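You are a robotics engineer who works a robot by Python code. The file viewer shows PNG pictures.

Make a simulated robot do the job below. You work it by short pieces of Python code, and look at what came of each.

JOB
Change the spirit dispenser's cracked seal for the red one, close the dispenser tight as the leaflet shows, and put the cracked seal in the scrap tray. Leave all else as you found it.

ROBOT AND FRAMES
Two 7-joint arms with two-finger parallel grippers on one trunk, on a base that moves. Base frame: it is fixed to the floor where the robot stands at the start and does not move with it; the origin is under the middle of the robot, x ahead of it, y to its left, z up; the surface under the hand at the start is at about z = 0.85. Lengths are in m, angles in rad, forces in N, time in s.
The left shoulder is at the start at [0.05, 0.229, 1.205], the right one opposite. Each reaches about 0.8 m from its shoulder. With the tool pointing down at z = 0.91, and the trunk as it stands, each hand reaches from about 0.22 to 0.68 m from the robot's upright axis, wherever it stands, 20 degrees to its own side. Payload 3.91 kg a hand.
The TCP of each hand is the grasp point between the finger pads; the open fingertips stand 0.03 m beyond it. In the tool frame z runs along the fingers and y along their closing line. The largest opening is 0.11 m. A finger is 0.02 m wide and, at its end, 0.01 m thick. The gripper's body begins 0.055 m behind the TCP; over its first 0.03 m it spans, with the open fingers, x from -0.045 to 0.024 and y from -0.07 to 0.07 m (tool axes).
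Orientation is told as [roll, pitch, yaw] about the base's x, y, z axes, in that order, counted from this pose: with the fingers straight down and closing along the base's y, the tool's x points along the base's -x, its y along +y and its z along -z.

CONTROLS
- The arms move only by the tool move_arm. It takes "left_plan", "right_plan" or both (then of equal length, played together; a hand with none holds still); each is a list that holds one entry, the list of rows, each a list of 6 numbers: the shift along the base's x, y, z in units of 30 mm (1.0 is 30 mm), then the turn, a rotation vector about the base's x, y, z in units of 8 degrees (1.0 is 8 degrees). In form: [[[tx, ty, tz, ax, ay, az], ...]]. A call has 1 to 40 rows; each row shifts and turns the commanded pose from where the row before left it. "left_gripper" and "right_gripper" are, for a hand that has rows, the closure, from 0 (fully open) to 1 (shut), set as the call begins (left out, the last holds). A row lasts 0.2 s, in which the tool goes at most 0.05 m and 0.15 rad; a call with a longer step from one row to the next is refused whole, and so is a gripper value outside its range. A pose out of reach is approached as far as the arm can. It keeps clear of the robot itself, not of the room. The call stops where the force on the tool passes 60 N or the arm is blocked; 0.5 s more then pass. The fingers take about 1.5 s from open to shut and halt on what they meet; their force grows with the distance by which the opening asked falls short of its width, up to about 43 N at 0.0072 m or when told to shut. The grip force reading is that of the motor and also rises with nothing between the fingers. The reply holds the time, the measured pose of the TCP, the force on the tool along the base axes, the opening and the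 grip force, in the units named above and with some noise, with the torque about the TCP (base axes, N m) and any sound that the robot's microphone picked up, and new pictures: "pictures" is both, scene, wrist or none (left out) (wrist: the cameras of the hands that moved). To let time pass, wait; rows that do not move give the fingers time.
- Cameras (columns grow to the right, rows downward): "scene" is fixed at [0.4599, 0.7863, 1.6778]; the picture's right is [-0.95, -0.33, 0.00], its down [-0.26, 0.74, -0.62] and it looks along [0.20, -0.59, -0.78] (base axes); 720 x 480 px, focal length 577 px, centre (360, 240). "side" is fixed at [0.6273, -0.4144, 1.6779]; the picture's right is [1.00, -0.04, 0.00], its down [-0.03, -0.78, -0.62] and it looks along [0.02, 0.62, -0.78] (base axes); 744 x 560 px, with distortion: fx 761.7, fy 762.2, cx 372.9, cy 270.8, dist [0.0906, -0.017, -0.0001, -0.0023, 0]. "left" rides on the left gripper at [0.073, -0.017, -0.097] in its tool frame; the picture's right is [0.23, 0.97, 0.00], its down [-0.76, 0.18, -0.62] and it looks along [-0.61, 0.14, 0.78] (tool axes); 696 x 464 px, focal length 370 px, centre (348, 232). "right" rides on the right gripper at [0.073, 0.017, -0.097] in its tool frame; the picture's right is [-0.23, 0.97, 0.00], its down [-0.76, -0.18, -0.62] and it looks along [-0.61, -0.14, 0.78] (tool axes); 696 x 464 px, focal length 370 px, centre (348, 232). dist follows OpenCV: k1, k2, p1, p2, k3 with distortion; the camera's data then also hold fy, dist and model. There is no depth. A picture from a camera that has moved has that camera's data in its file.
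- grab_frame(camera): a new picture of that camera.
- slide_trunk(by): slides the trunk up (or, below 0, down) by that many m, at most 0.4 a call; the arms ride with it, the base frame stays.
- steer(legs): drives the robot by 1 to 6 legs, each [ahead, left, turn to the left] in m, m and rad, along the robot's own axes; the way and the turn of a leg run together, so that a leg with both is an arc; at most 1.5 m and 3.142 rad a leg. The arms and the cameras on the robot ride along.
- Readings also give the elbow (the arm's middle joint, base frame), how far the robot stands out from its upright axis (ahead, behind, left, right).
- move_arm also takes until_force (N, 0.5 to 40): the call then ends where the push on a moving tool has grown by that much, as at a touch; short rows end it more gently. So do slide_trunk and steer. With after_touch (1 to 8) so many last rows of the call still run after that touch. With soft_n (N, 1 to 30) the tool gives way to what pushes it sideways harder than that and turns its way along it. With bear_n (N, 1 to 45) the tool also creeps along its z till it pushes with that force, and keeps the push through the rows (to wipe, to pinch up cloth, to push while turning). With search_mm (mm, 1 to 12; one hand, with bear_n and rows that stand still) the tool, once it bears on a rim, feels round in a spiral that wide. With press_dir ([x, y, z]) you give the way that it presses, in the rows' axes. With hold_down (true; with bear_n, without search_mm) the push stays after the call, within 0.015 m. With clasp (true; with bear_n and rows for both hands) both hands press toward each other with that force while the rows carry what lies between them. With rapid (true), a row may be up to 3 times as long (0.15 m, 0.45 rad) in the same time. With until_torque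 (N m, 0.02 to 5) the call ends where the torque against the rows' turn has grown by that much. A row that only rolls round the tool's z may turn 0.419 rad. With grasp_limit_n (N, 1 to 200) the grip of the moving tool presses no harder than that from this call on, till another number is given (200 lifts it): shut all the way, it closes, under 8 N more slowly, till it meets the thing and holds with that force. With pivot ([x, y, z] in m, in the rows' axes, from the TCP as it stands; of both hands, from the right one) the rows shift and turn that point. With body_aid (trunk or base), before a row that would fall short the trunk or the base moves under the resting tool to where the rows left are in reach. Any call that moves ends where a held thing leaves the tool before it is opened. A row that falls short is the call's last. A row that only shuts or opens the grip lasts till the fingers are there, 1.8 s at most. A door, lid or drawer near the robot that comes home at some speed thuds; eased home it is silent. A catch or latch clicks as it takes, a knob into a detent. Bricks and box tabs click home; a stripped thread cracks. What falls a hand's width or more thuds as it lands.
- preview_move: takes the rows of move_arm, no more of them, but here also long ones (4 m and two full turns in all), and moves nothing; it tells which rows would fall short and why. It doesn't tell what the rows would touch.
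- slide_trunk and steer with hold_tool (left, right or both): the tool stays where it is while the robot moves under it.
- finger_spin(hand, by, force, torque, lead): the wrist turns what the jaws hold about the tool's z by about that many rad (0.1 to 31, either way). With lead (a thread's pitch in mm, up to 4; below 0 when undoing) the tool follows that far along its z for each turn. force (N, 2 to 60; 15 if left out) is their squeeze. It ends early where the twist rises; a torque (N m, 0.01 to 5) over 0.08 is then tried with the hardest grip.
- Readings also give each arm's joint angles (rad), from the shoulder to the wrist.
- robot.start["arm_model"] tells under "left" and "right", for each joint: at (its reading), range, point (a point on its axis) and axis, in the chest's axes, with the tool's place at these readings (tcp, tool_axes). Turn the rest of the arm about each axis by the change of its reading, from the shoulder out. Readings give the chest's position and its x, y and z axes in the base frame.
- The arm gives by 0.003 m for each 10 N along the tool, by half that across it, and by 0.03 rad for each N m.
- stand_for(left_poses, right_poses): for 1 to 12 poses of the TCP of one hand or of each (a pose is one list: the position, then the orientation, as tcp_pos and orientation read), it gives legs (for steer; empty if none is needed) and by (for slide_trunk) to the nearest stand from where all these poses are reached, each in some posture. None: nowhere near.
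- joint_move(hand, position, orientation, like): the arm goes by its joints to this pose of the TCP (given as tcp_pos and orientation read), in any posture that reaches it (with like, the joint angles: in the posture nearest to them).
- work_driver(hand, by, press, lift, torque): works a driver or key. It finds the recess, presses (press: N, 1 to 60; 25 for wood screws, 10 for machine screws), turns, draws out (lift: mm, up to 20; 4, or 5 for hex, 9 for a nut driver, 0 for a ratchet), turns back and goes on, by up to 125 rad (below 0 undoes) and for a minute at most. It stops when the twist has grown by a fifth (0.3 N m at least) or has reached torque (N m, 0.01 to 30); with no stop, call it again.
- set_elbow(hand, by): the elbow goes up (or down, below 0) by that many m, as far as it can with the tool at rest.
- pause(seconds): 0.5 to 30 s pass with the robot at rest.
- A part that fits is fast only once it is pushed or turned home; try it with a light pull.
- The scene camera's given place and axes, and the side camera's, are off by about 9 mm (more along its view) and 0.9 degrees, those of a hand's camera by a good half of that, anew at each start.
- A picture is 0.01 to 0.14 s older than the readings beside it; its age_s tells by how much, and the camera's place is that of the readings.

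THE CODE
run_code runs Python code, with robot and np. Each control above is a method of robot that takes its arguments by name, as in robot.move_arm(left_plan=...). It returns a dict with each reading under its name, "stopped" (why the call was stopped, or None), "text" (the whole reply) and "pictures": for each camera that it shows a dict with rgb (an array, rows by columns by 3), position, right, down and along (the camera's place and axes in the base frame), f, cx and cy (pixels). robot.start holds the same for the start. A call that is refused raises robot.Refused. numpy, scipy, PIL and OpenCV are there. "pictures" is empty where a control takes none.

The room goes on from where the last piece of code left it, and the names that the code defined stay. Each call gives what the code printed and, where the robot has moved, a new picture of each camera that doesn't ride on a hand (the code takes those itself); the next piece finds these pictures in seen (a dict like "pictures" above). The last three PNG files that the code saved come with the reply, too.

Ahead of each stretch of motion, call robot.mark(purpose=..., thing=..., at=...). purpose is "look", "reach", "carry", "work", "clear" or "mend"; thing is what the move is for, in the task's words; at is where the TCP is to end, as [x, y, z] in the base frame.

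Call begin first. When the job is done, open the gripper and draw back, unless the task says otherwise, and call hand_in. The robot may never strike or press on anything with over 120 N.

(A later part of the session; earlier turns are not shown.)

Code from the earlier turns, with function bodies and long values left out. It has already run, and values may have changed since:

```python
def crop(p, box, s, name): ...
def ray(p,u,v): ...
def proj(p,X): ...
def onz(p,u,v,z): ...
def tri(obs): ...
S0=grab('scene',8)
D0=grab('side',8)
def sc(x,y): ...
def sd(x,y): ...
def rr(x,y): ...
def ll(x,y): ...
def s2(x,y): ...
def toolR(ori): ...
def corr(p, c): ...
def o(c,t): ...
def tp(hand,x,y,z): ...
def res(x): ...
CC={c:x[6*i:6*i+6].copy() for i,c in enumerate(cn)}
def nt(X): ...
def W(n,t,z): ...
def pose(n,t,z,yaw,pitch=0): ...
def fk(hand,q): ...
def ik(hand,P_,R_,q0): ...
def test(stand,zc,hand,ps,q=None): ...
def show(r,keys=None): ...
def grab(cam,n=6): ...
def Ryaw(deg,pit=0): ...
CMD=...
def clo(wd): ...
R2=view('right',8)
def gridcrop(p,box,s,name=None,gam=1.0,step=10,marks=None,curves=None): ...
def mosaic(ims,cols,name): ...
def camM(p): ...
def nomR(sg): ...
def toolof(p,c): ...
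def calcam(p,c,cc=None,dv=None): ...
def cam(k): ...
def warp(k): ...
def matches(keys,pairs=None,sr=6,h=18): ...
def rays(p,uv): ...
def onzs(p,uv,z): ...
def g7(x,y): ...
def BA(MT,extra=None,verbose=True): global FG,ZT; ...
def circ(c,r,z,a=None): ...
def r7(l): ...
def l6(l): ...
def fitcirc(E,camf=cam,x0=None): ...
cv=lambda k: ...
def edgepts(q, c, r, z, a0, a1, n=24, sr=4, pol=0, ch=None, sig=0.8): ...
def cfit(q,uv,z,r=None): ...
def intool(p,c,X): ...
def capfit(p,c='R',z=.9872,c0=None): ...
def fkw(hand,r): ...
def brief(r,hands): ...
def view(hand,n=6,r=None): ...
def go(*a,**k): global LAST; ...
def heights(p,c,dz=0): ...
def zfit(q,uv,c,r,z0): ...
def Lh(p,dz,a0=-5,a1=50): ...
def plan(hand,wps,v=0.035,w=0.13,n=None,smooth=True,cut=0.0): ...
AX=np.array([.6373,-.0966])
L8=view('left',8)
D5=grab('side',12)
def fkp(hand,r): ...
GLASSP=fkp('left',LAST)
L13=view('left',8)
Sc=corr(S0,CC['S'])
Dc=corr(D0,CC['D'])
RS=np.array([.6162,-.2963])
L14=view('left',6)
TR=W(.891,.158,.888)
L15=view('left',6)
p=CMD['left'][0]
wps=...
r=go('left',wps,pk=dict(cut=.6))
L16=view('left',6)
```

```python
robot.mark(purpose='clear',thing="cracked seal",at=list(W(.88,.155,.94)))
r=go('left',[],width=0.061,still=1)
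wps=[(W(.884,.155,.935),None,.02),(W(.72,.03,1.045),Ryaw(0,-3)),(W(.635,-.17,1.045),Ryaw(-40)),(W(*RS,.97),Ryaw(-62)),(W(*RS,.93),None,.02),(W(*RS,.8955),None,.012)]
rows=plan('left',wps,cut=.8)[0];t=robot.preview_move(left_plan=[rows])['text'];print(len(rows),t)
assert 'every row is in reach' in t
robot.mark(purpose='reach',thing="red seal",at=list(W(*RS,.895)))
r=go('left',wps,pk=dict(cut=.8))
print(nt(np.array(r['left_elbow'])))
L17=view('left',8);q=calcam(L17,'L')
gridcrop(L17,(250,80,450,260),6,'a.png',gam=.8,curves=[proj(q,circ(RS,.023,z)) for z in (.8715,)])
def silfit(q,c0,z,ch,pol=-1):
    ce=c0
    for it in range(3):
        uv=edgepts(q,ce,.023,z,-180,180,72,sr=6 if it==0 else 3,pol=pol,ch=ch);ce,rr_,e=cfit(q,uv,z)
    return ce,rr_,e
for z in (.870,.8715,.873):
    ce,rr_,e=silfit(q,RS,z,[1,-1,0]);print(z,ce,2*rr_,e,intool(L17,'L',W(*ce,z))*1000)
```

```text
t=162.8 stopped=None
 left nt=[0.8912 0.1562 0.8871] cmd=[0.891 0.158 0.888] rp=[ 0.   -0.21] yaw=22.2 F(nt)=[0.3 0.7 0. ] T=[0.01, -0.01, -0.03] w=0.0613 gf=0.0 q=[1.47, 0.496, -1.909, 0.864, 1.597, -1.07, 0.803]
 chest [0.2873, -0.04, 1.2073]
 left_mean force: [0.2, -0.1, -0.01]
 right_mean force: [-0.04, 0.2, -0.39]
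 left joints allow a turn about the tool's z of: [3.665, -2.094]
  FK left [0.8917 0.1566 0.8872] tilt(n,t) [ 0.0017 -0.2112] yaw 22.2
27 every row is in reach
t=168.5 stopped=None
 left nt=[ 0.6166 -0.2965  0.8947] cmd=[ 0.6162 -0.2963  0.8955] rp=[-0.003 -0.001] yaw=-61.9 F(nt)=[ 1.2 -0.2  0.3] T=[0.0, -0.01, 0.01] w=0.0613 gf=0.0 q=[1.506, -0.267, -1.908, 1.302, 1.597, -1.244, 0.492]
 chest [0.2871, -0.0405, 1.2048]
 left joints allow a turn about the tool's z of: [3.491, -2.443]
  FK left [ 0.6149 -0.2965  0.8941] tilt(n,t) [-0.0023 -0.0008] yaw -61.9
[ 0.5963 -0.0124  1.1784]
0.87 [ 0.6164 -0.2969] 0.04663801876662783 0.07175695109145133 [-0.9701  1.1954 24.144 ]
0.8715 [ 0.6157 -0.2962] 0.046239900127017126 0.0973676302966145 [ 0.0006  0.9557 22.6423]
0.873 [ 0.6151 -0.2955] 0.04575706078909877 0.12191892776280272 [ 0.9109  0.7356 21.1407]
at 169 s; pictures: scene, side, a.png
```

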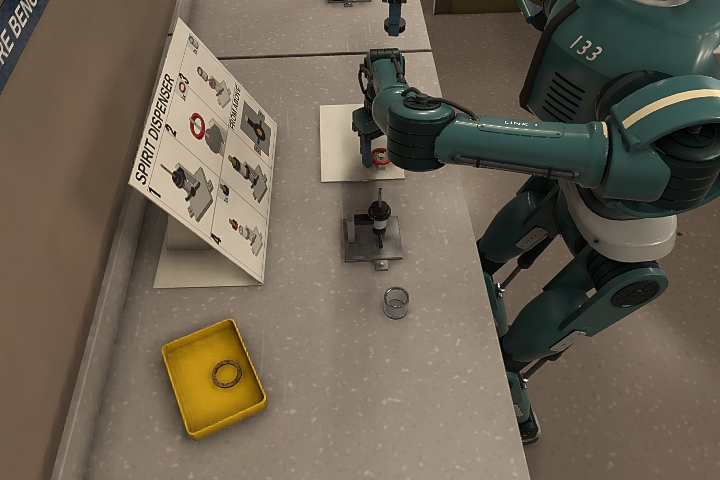

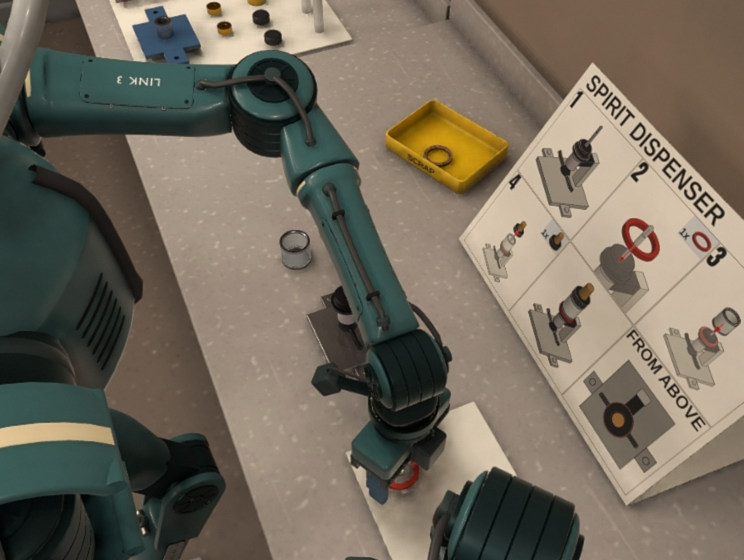

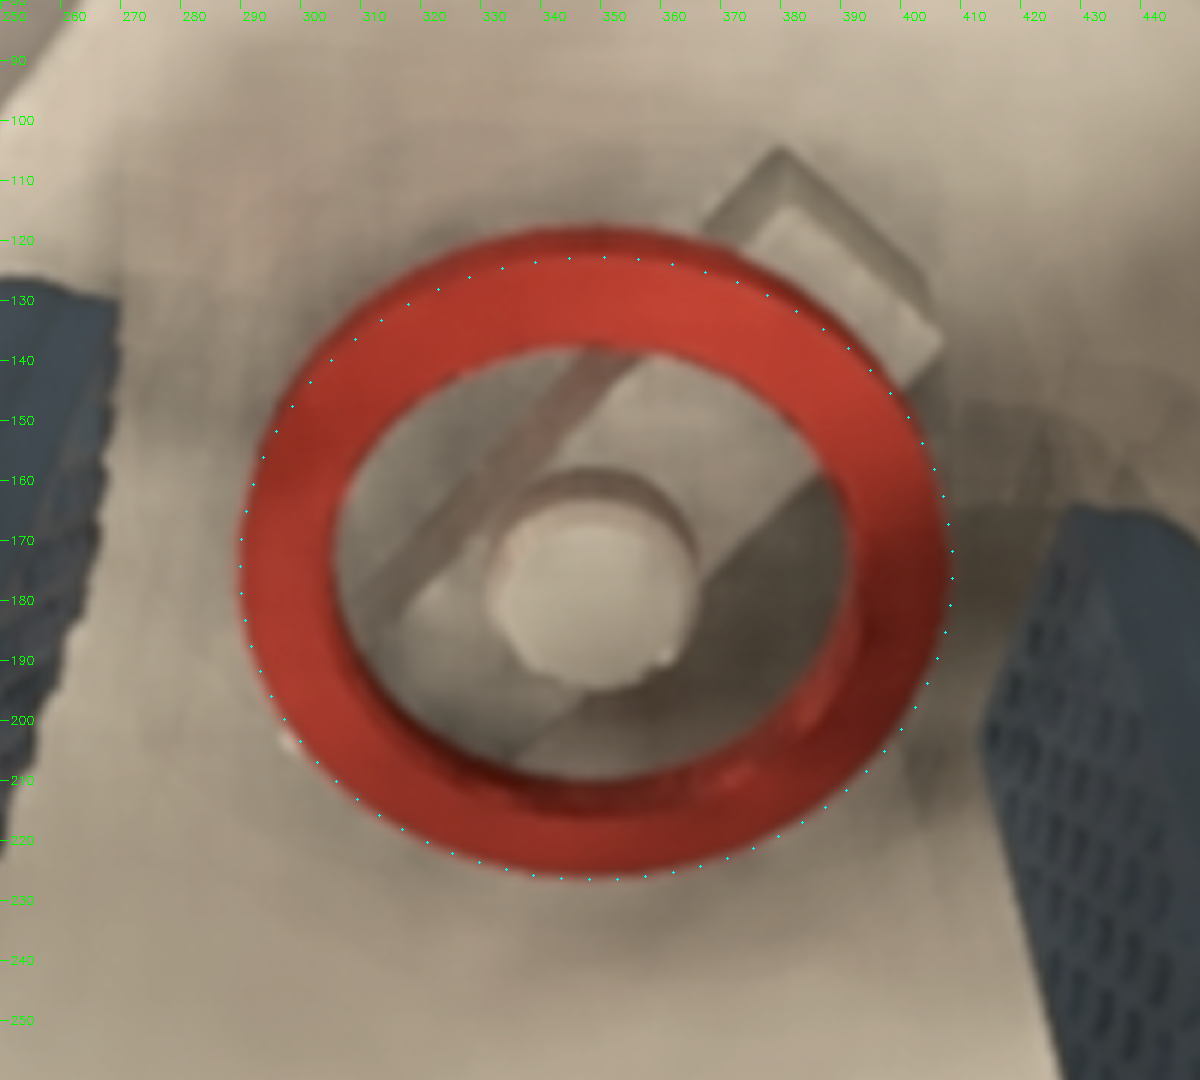

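```python
p=CMD['left'][0]
r=go('left',[(p+W(.0008,.0004,0),None)],width=0.0,still=3,grasp_limit_n=26)
L18=view('left',8);q=calcam(L18,'L')
ce,rr_,e=silfit(q,RS,.8715,[1,-1,0]);REDT=intool(L18,'L',W(*ce,.8715));print(ce,2*rr_,e,REDT*1000)
q14=calcam(L14,'L');ce,rr_,e=silfit(q14,AX,.9335,[1,0,-1]);print('old',ce,2*rr_,e,intool(L14,'L',W(*ce,.9335))*1000)
mosaic([gridcrop(L18,(260,100,430,250),4.5,gam=.8),gridcrop(L14,(260,100,430,250),4.5,gam=.6)],2,'a.png')
```

```text
t=170.3 stopped=None
 left nt=[ 0.6172 -0.2959  0.8942] cmd=[ 0.617  -0.2959  0.8955] rp=[-0.002 -0.002] yaw=-61.8 F(nt)=[-0.   0.2 -0.2] T=[-0.01, -0.02, -0.02] w=0.0451 gf=23.2 q=[1.506, -0.267, -1.906, 1.295, 1.597, -1.244, 0.487]
 chest [0.2871, -0.0405, 1.2048]
 left_mean force: [0.29, 0.16, -0.09]
 right_mean force: [-0.12, 0.08, -0.4]
 left joints allow a turn about the tool's z of: [3.491, -2.443]
  FK left [ 0.6173 -0.297   0.8943] tilt(n,t) [-0.0018 -0.0034] yaw -61.8
[ 0.617  -0.2966] 0.04633058426673031 0.10081691176754004 [ 0.5553 -0.011  22.848 ]
old [ 0.637  -0.0962] 0.04701988168180019 0.22949340566190413 [-0.086   0.1255 22.8592]
at 170 s; pictures: scene, side, a.png
```

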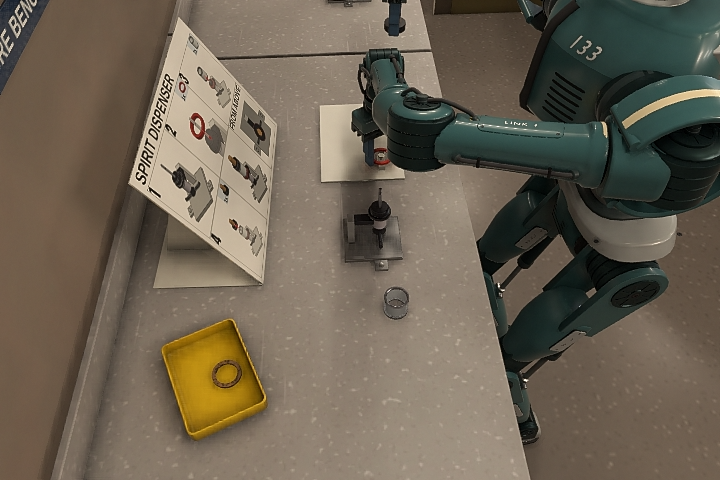

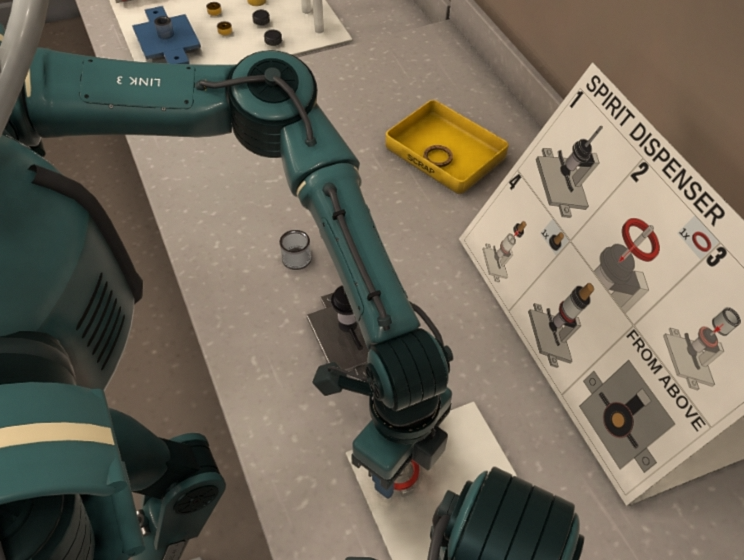

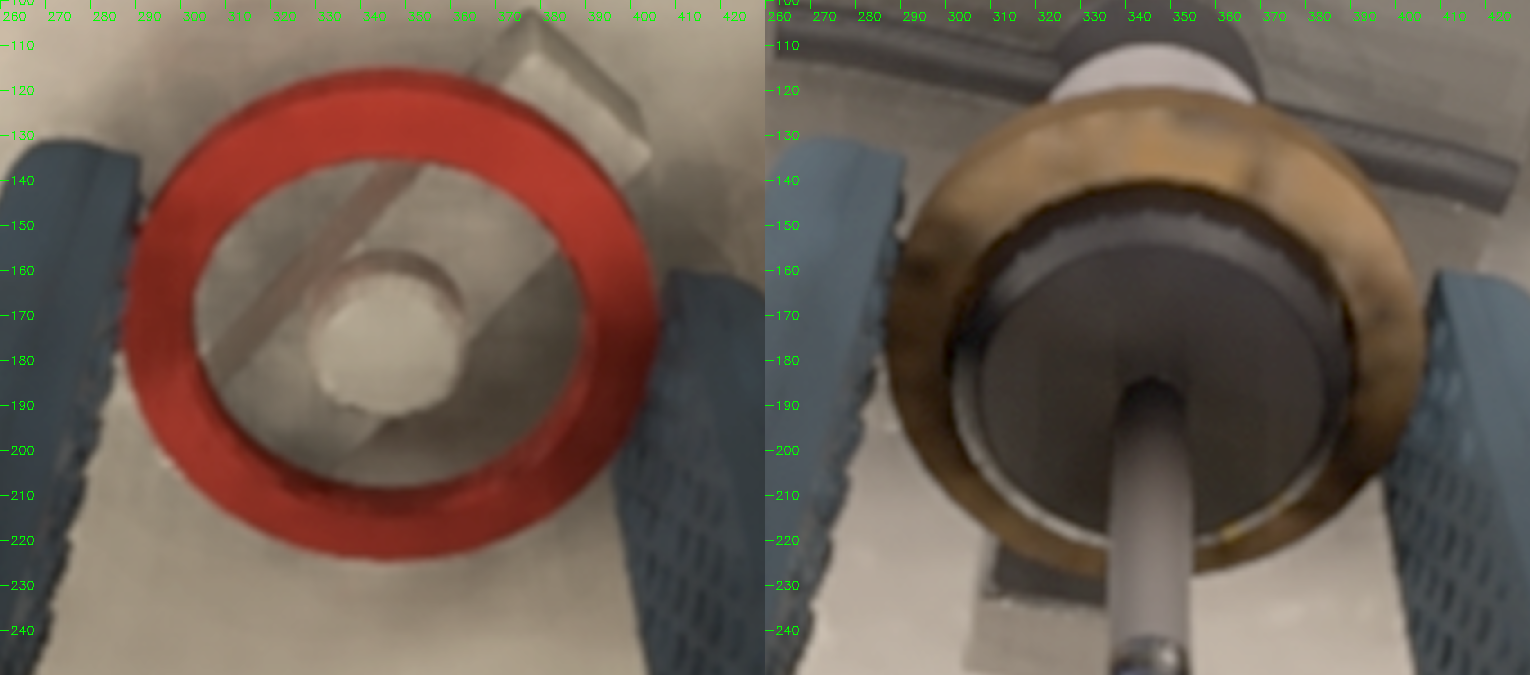

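```python
p=CMD['left'][0]
H=np.array([.6380,-.0970])
robot.mark(purpose='carry',thing="red seal",at=list(W(*H,.956)))
wps=[(p+[0,0,.02],None,.012),(W(.62,-.27,.99),Ryaw(-48)),(W(.632,-.17,1.04),Ryaw(-15)),(W(*H,1.04),Ryaw(0),.025),(W(*H,1.0),None,.016),(W(*H,.9735),None,.011)]
r=go('left',wps,pk=dict(cut=.6))
L19=view('left',8);q=calcam(L19,'L');D6=grab('side',10)
t0,Rt=toolof(L19,'L');Xs=t0+Rt@REDT
ce,rr_,e=silfit(q,nt(Xs)[:2],Xs[2],[1,-1,0]);print('seal',ce,Xs[2],2*rr_,e,intool(L19,'L',W(*ce,Xs[2]))*1000)
gridcrop(L19,(260,80,430,280),6,'a.png',gam=.6,marks=proj(q,[W(*AX,.9872),W(*AX,.941)]),curves=[proj(q,circ(AX,.0143,.941))])
gridcrop(D6,(315,260,385,335),12,'b.png',gam=.6)
```

```text
t=174.4 stopped=None
 left nt=[ 0.6374 -0.0961  0.9739] cmd=[ 0.638  -0.097   0.9735] rp=[-0.002  0.   ] yaw=-0.2 F(nt)=[-0.1  0.4  0.5] T=[0.01, 0.0, -0.01] w=0.0451 gf=22.5 q=[1.742, 0.387, -1.895, 1.911, 1.639, -1.272, 1.482]
 chest [0.2873, -0.0392, 1.2056]
 left joints allow a turn about the tool's z of: [4.363, -1.571]
  FK left [ 0.6377 -0.0976  0.9736] tilt(n,t) [-0.0034  0.0006] yaw -0.2
seal [ 0.6368 -0.0976] 0.9507231166262545 0.04621957364684071 0.15677989015687455 [ 0.9236 -0.0174 22.8486]
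at 174 s; pictures: scene, side, a.png, b.png
```

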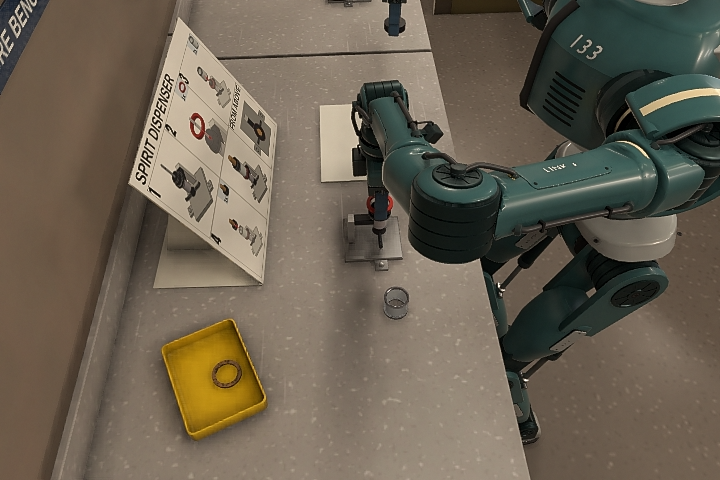

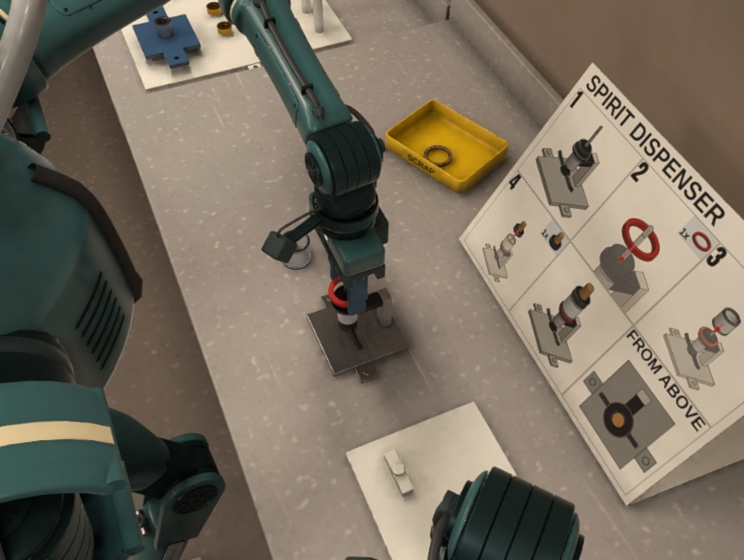

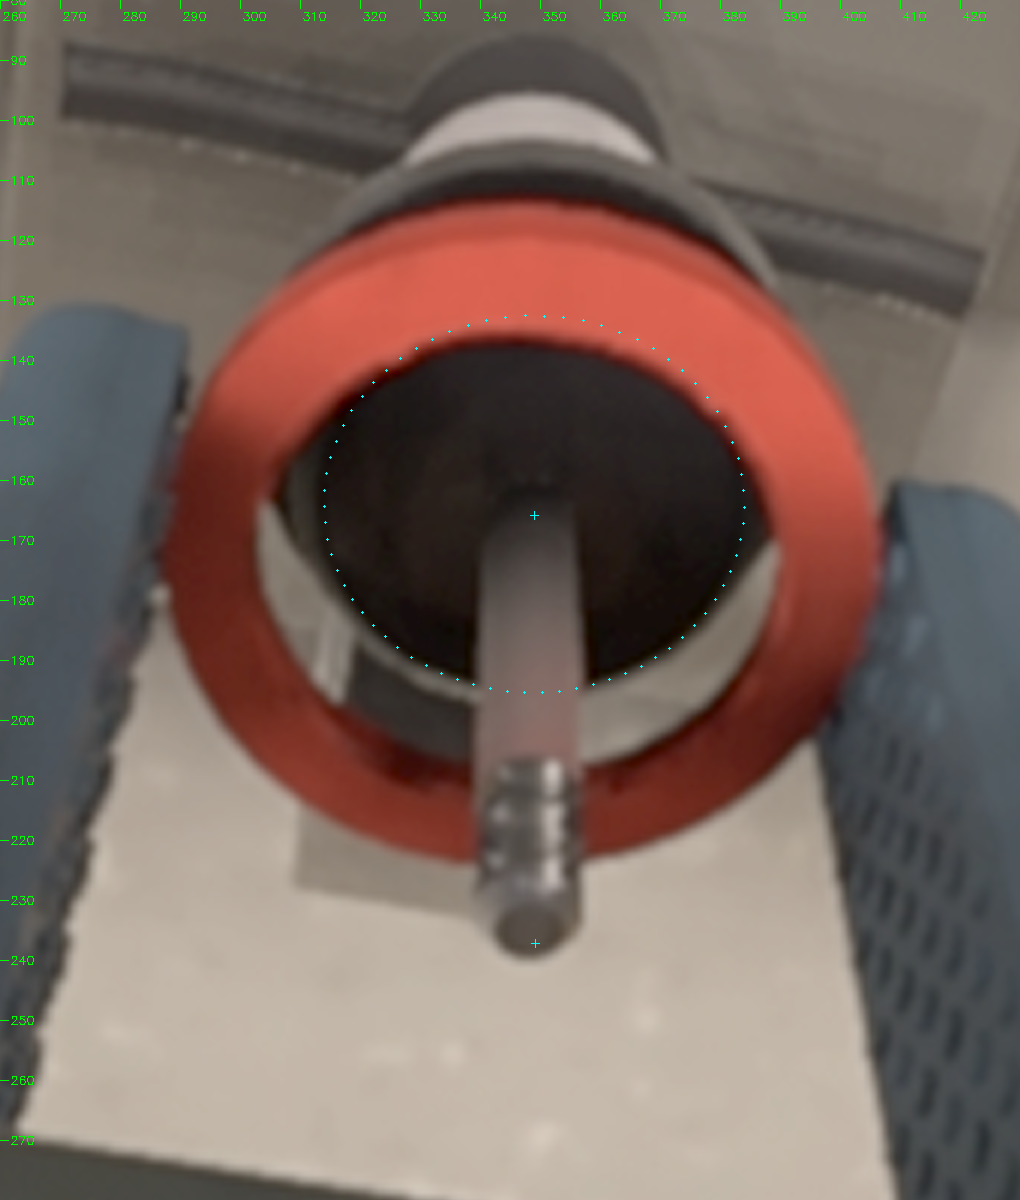

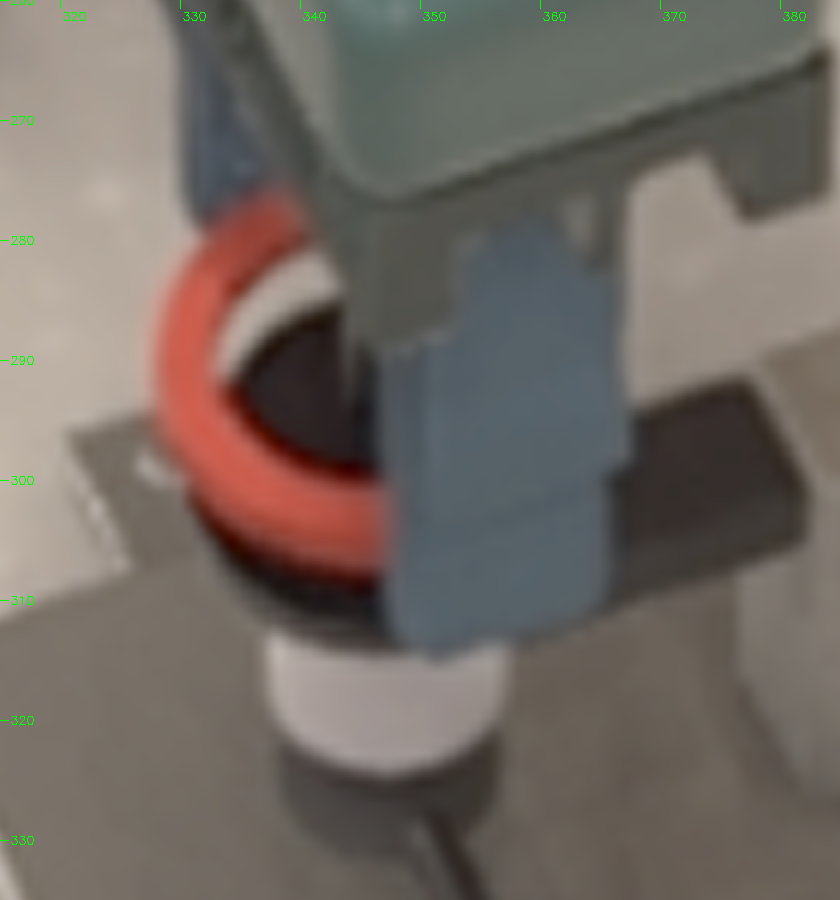

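```python
def axisfit(p,tip):
    q=calcam(p,'L')
    uv=edgepts(q,AX,.0128,.897,-35,35,20,sr=4,pol=-1)
    X=nt(onz(q,*tip,.9865));c2,_,e=cfit(q,uv,.897,.0128)
    return X[:2],c2,e
for p,tip in ((L8,(345.7,224.5)),(L13,(344.3,274.3)),(L14,(345.8,276)),(L15,(351.2,241.6)),(L19,(348.3,234.8))):
    print(nt(p['cmd'][0]),axisfit(p,tip))
print(silfit(calcam(L13,'L'),AX,.9335,[1,0,-1]))
```

```text
[ 0.6364 -0.0967  0.9811] (array([ 0.6375, -0.0966]), array([ 0.6364, -0.0967]), np.float64(0.07265400022362939))
[ 0.6383 -0.096   0.9562] (array([ 0.6377, -0.0965]), array([ 0.6366, -0.0967]), np.float64(0.03200764780332283))
[ 0.6369 -0.0964  0.9564] (array([ 0.637 , -0.0963]), array([ 0.6365, -0.0966]), np.float64(0.02237753637862605))
[ 0.6372 -0.0985  0.9728] (array([ 0.6382, -0.0965]), array([ 0.6373, -0.0969]), np.float64(0.02944820292754332))
[ 0.6377 -0.0976  0.9736] (array([ 0.637 , -0.0969]), array([ 0.6364, -0.0971]), np.float64(0.0239687233464618))
(array([ 0.6369, -0.0967]), np.float64(0.023345566749424753), np.float64(0.2554612826993312))
at 174 s; pictures: none, as the robot has not moved
```

```python
p=CMD['left'][0]
r=go('left',[(p+W(.0003,.0006,-.004),None,.003),(p+W(.0003,.0006,-.021),None,.003)],pk=dict(smooth=False),until_force=5)
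L20=view('left',8);D7=grab('side',10)
mosaic([gridcrop(L20,(260,100,430,290),4.5,gam=.7),gridcrop(L14,(260,100,430,290),4.5,gam=.6)],2,'a.png')
gridcrop(D7,(315,260,385,335),12,'b.png',gam=.6)
```

```text
t=176.6 stopped=stopped in row 8 (left hand): the force on the tool changed by as much as was asked; the commanded pose now lies on the row's line, as far along as the tool got
 left nt=[ 0.6391 -0.0967  0.9582] cmd=[ 0.6391 -0.0967  0.9582] rp=[-0.002  0.   ] yaw=-0.2 F(nt)=[-0.5  0.6  0.2] T=[-0.03, -0.02, 0.01] w=0.0451 gf=22.8 q=[1.71, 0.382, -1.913, 1.902, 1.602, -1.253, 1.485]
 chest [0.2872, -0.0392, 1.2055]
 left joints allow a turn about the tool's z of: [4.363, -1.571]
 stopped in row 8 (left hand): the force on the tool changed by as much as was asked; the commanded pose now lies on the row's line, as far along as the tool got
  FK left [ 0.6382 -0.097   0.9576] tilt(n,t) [-0.0025 -0.0001] yaw -0.3
at 177 s; pictures: scene, side, a.png, b.png
```

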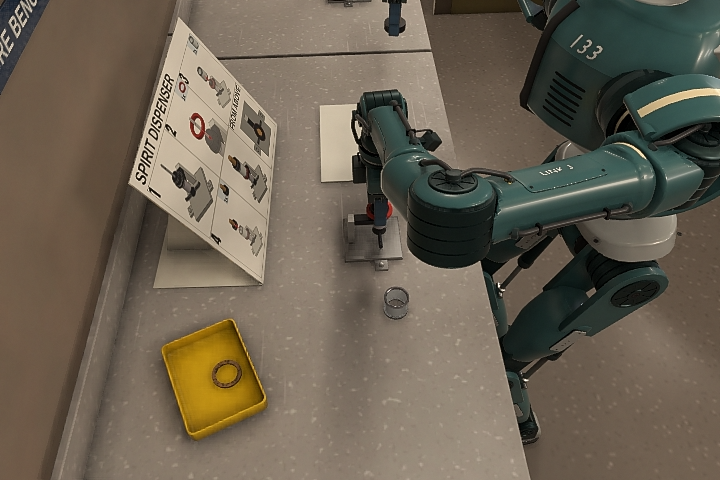

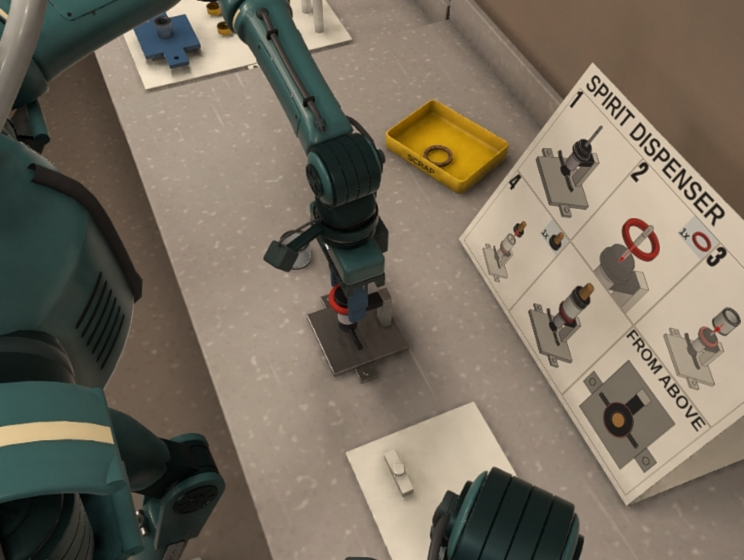

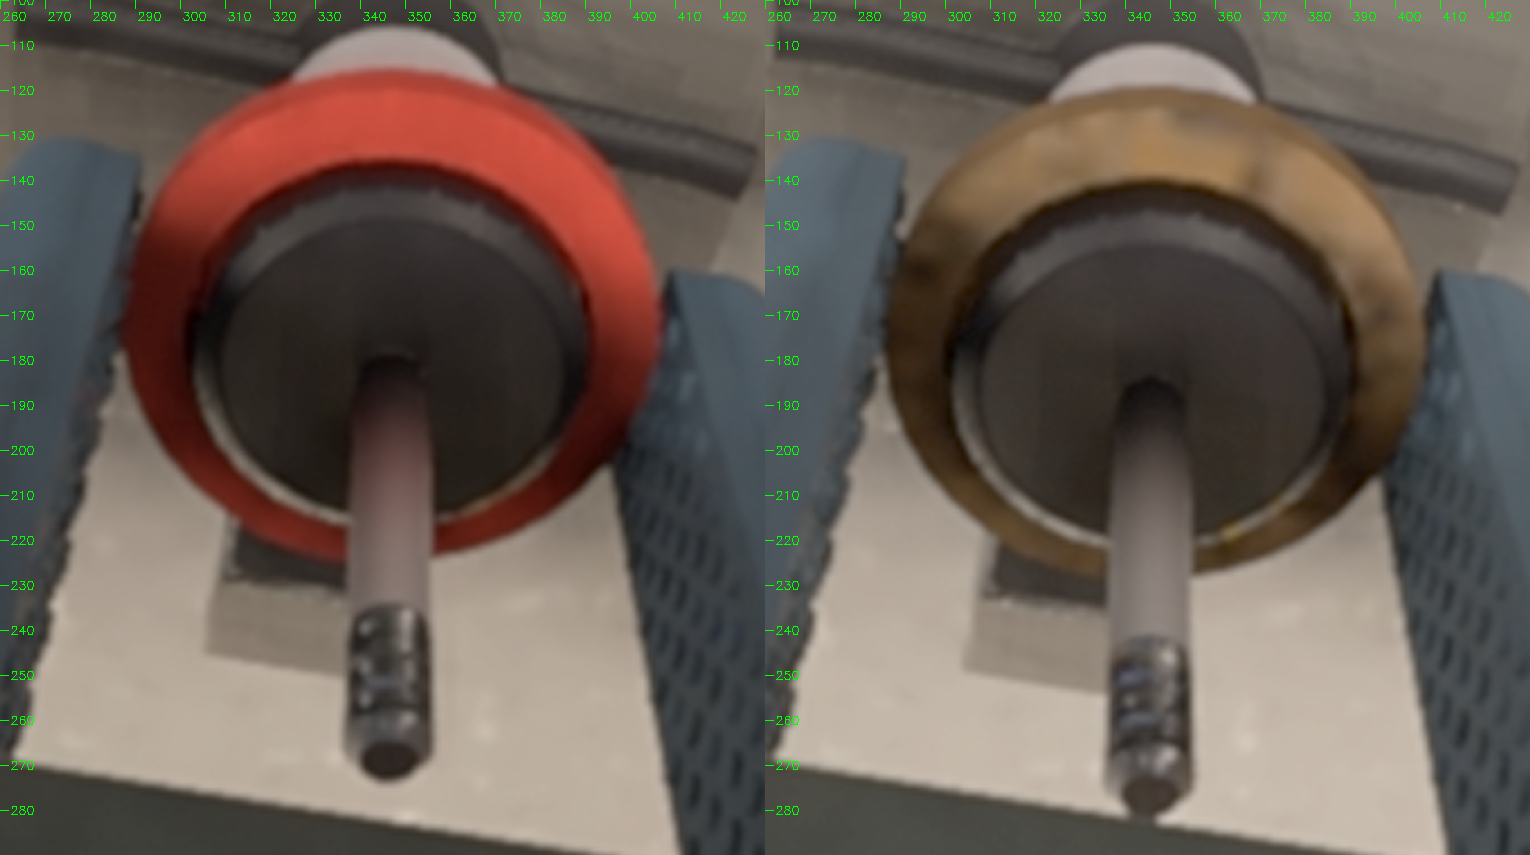

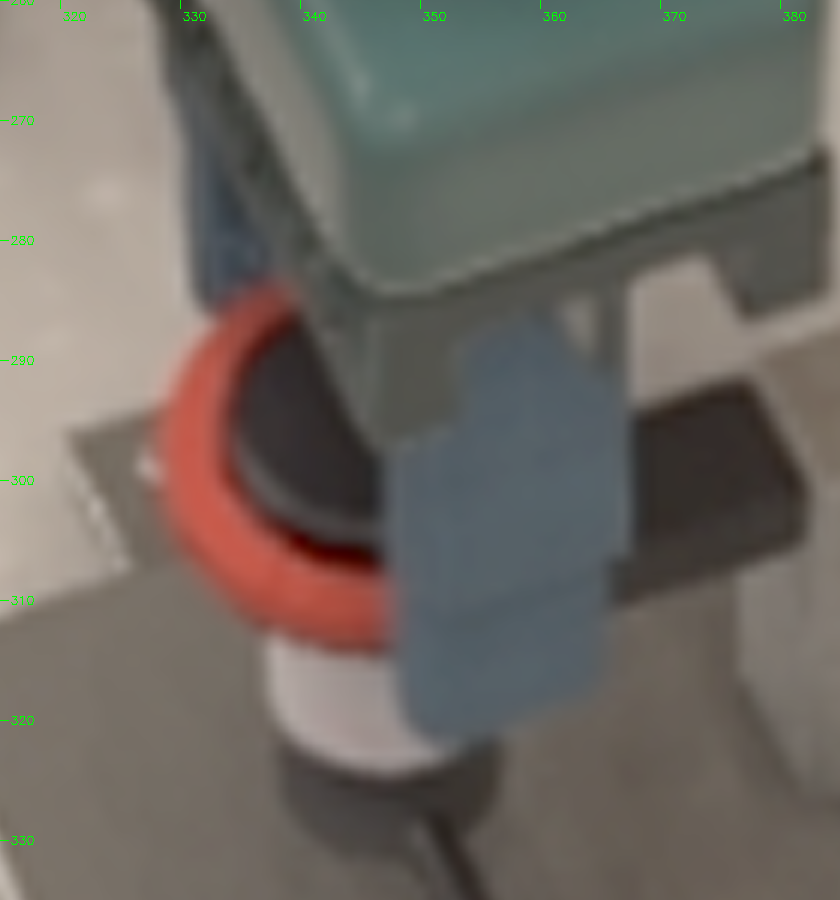

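```python
CMD['left'][0]=W(.6383,-.0964,.9576)
robot.mark(purpose='clear',thing="red seal",at=list(W(*AX,1.035)))
r=go('left',[],width=0.059,still=1)
robot.mark(purpose='reach',thing="dispenser's glass",at=list(GLASSP[0]))
g=nt(GLASSP[0])
wps=[(W(.6383,-.0964,.98),None,.014),(W(.6383,-.0964,1.038),None,.028),(W(.625,.03,1.03),None),(W(g[0]+.0006,g[1]+.0006,.96),None),(W(g[0]+.0006,g[1]+.0006,.93),None,.02),(W(g[0]+.0006,g[1]+.0006,.8945),None,.013)]
r=go('left',wps,pk=dict(cut=.7))
L21=view('left',8);D8=grab('side',12);q=calcam(L21,'L')
def rimfit(q,c0,z):
    ce=c0
    for it in range(3):
        uv=edgepts(q,ce,.0205,z,-180,180,60,sr=5 if it==0 else 2.5,pol=1);ce,rr_,e=cfit(q,uv,z)
    return ce,rr_,e
ce,rr_,e=rimfit(q,g[:2],g[2]-.006);print(ce,2*rr_,e,intool(L21,'L',W(*ce,g[2]-.006))*1000)
gridcrop(L21,(250,90,450,270),4.5,'a.png',gam=.7)
mosaic([gridcrop(D8,(315,260,385,335),11,gam=.6),gridcrop(D5,(315,260,385,335),11,gam=.6)],2,'b.png')
```

```text
t=177.2 stopped=None
 left nt=[ 0.6391 -0.0967  0.9582] cmd=[ 0.6383 -0.0964  0.9576] rp=[-0.002  0.   ] yaw=-0.2 F(nt)=[-0.3 -0.2  0.5] T=[-0.05, 0.02, 0.05] w=0.0590 gf=0.1 q=[1.71, 0.382, -1.913, 1.902, 1.602, -1.253, 1.485]
 chest [0.2873, -0.0392, 1.2056]
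 left_mean force: [-0.11, -0.05, -0.17]
 right_mean force: [-0.07, 0.02, -0.56]
 left joints allow a turn about the tool's z of: [4.363, -1.571]
  FK left [ 0.6382 -0.097   0.9577] tilt(n,t) [-0.0025 -0.0001] yaw -0.3
t=180.6 stopped=None
 left nt=[0.6205 0.0541 0.8948] cmd=[0.6207 0.0551 0.8945] rp=[-0.002  0.   ] yaw=-0.2 F(nt)=[-0.2  0.5  0. ] T=[0.01, -0.02, 0.03] w=0.0590 gf=0.1 q=[1.599, 0.855, -2.044, 2.086, 1.354, -1.171, 1.264]
 chest [0.2859, -0.0403, 1.2086]
 left joints allow a turn about the tool's z of: [4.189, -1.745]
  FK left [0.6196 0.0539 0.8948] tilt(n,t) [-0.0004  0.0008] yaw -0.3
[0.6202 0.0545] 0.04129494889339568 0.021509490797606834 [-0.6085  0.6672  7.5954]
at 181 s; pictures: scene, side, a.png, b.png
```

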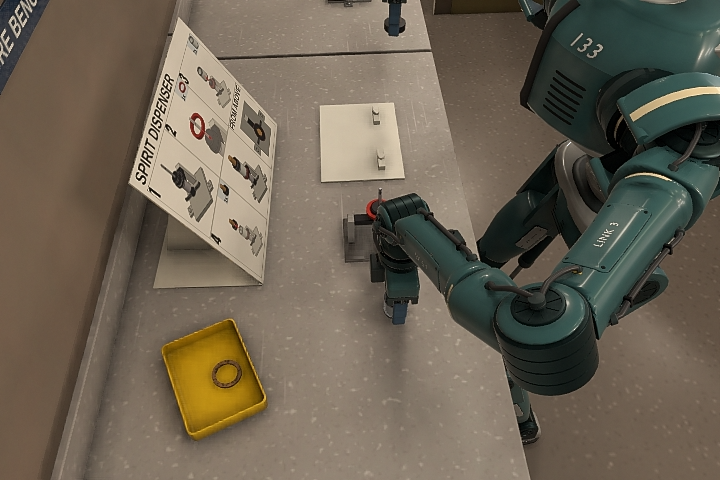

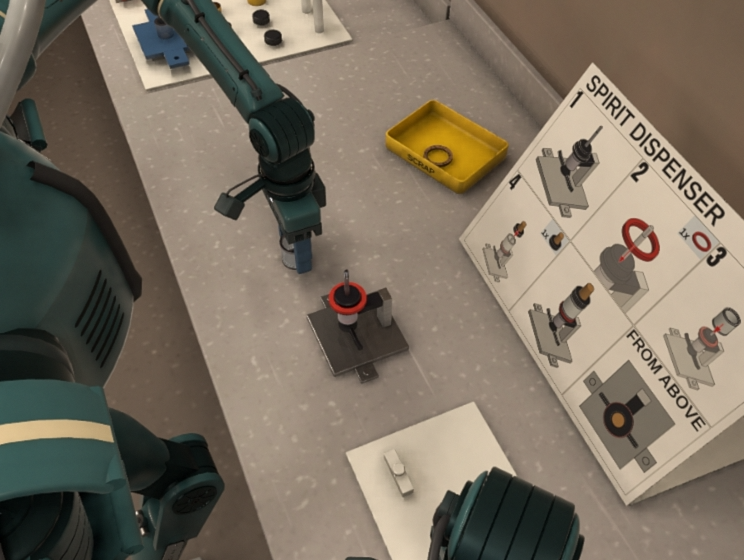

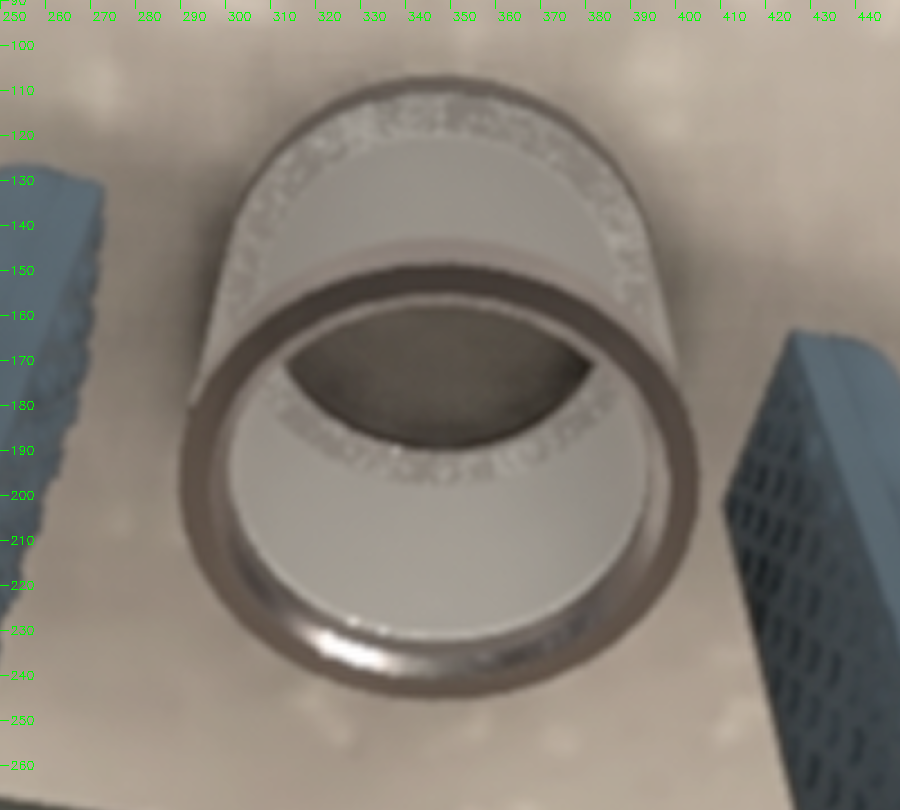

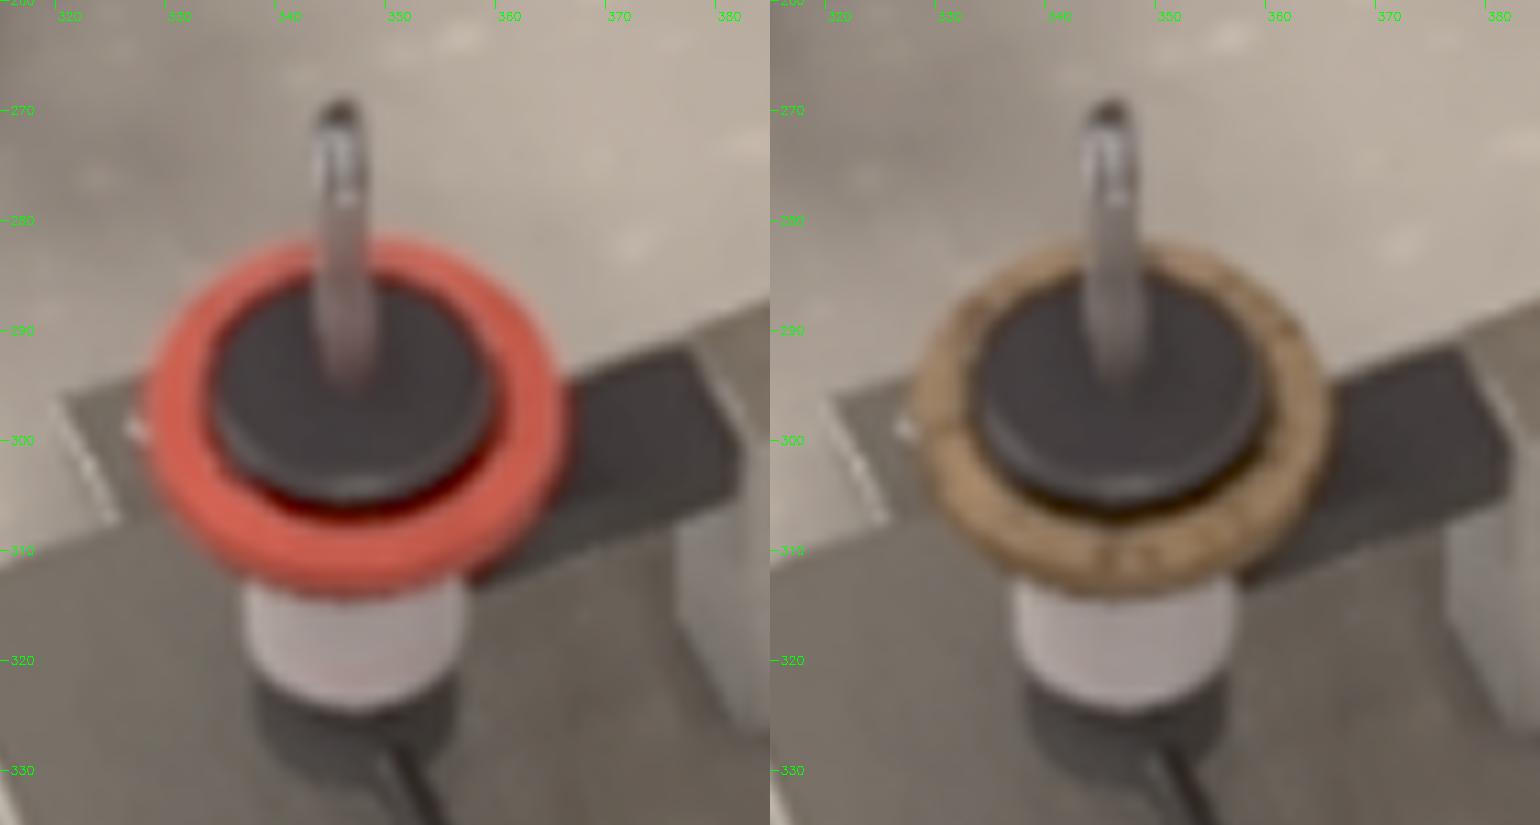

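```python
p=CMD['left'][0]
r=go('left',[(p+W(.0003,.0005,0),None)],width=0.0,still=3,grasp_limit_n=15)
assert 0.038<r['left_grip_width']<0.043
L22=view('left',6);q=calcam(L22,'L');ce,rr_,e=rimfit(q,g[:2],g[2]-.006);GT_=intool(L22,'L',W(*ce,g[2]-.006));print(ce,2*rr_,e,GT_*1000)
robot.mark(purpose='carry',thing="dispenser's glass",at=list(W(*AX,.982)))
p=CMD['left'][0];H=np.array([.6374,-.0968])
wps=[(p+[0,0,.02],None,.015),(W(.624,.04,1.01),None),(W(.632,-.03,1.058),None),(W(*H,1.058),None,.025),(W(*H,1.025),None,.015),(W(*H,.9945),None,.011)]
r=go('left',wps,pk=dict(cut=.6))
L23=view('left',8);q=calcam(L23,'L');D9=grab('side',10)
t0,Rt=toolof(L23,'L');Xs=t0+Rt@GT_
ce,rr_,e=rimfit(q,nt(Xs)[:2],Xs[2]);print('rim',ce,Xs[2],2*rr_,e,intool(L23,'L',W(*ce,Xs[2]))*1000)
print('seal',[ (z,cfit(q,edgepts(q,AX,.023,z,-60,60,30,sr=4,pol=-1,ch=[1,-1,0]),z,.023)) for z in (.9315,)])
gridcrop(L23,(270,70,420,260),6,'a.png',gam=.7,marks=proj(q,[W(*AX,.9865)]))
gridcrop(D9,(315,250,385,335),11,'b.png',gam=.6)
```

```text
t=183.0 stopped=None
 left nt=[0.6205 0.0541 0.8949] cmd=[0.621  0.0556 0.8945] rp=[-0.002  0.   ] yaw=-0.2 F(nt)=[-0.2 -0.   0.4] T=[0.01, 0.0, 0.0] w=0.0408 gf=12.1 q=[1.599, 0.855, -2.044, 2.086, 1.354, -1.171, 1.264]
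 chest [0.2858, -0.0403, 1.2086]
 left_mean force: [-0.11, 0.22, -0.01]
 right_mean force: [-0.05, 0.06, -0.18]
 left joints allow a turn about the tool's z of: [4.189, -1.745]
  FK left [0.6196 0.0539 0.8949] tilt(n,t) [-0.0004  0.0008] yaw -0.3
[0.6202 0.0538] 0.041296875509835476 0.04707110462557826 [-0.5346 -0.0463  7.6372]
t=186.7 stopped=None
 left nt=[ 0.6379 -0.0987  0.9935] cmd=[ 0.6374 -0.0968  0.9945] rp=[-0.002  0.   ] yaw=-0.2 F(nt)=[-0.4 -0.5  0. ] T=[0.01, 0.04, -0.02] w=0.0408 gf=12.7 q=[1.763, 0.394, -1.855, 1.916, 1.67, -1.314, 1.478]
 chest [0.2867, -0.04, 1.2067]
 left joints allow a turn about the tool's z of: [4.363, -1.571]
  FK left [ 0.6378 -0.0986  0.9935] tilt(n,t) [-0.0015 -0.001 ] yaw -0.2
rim [ 0.6383 -0.0986] 0.9858200014570003 0.04125058494050658 0.05411463482301801 [-0.5177 -0.0218  7.6371]
seal [(0.9315, (array([ 0.6376, -0.097 ]), 0.023, np.float64(0.090574086049117)))]
at 187 s; pictures: scene, side, a.png, b.png
```

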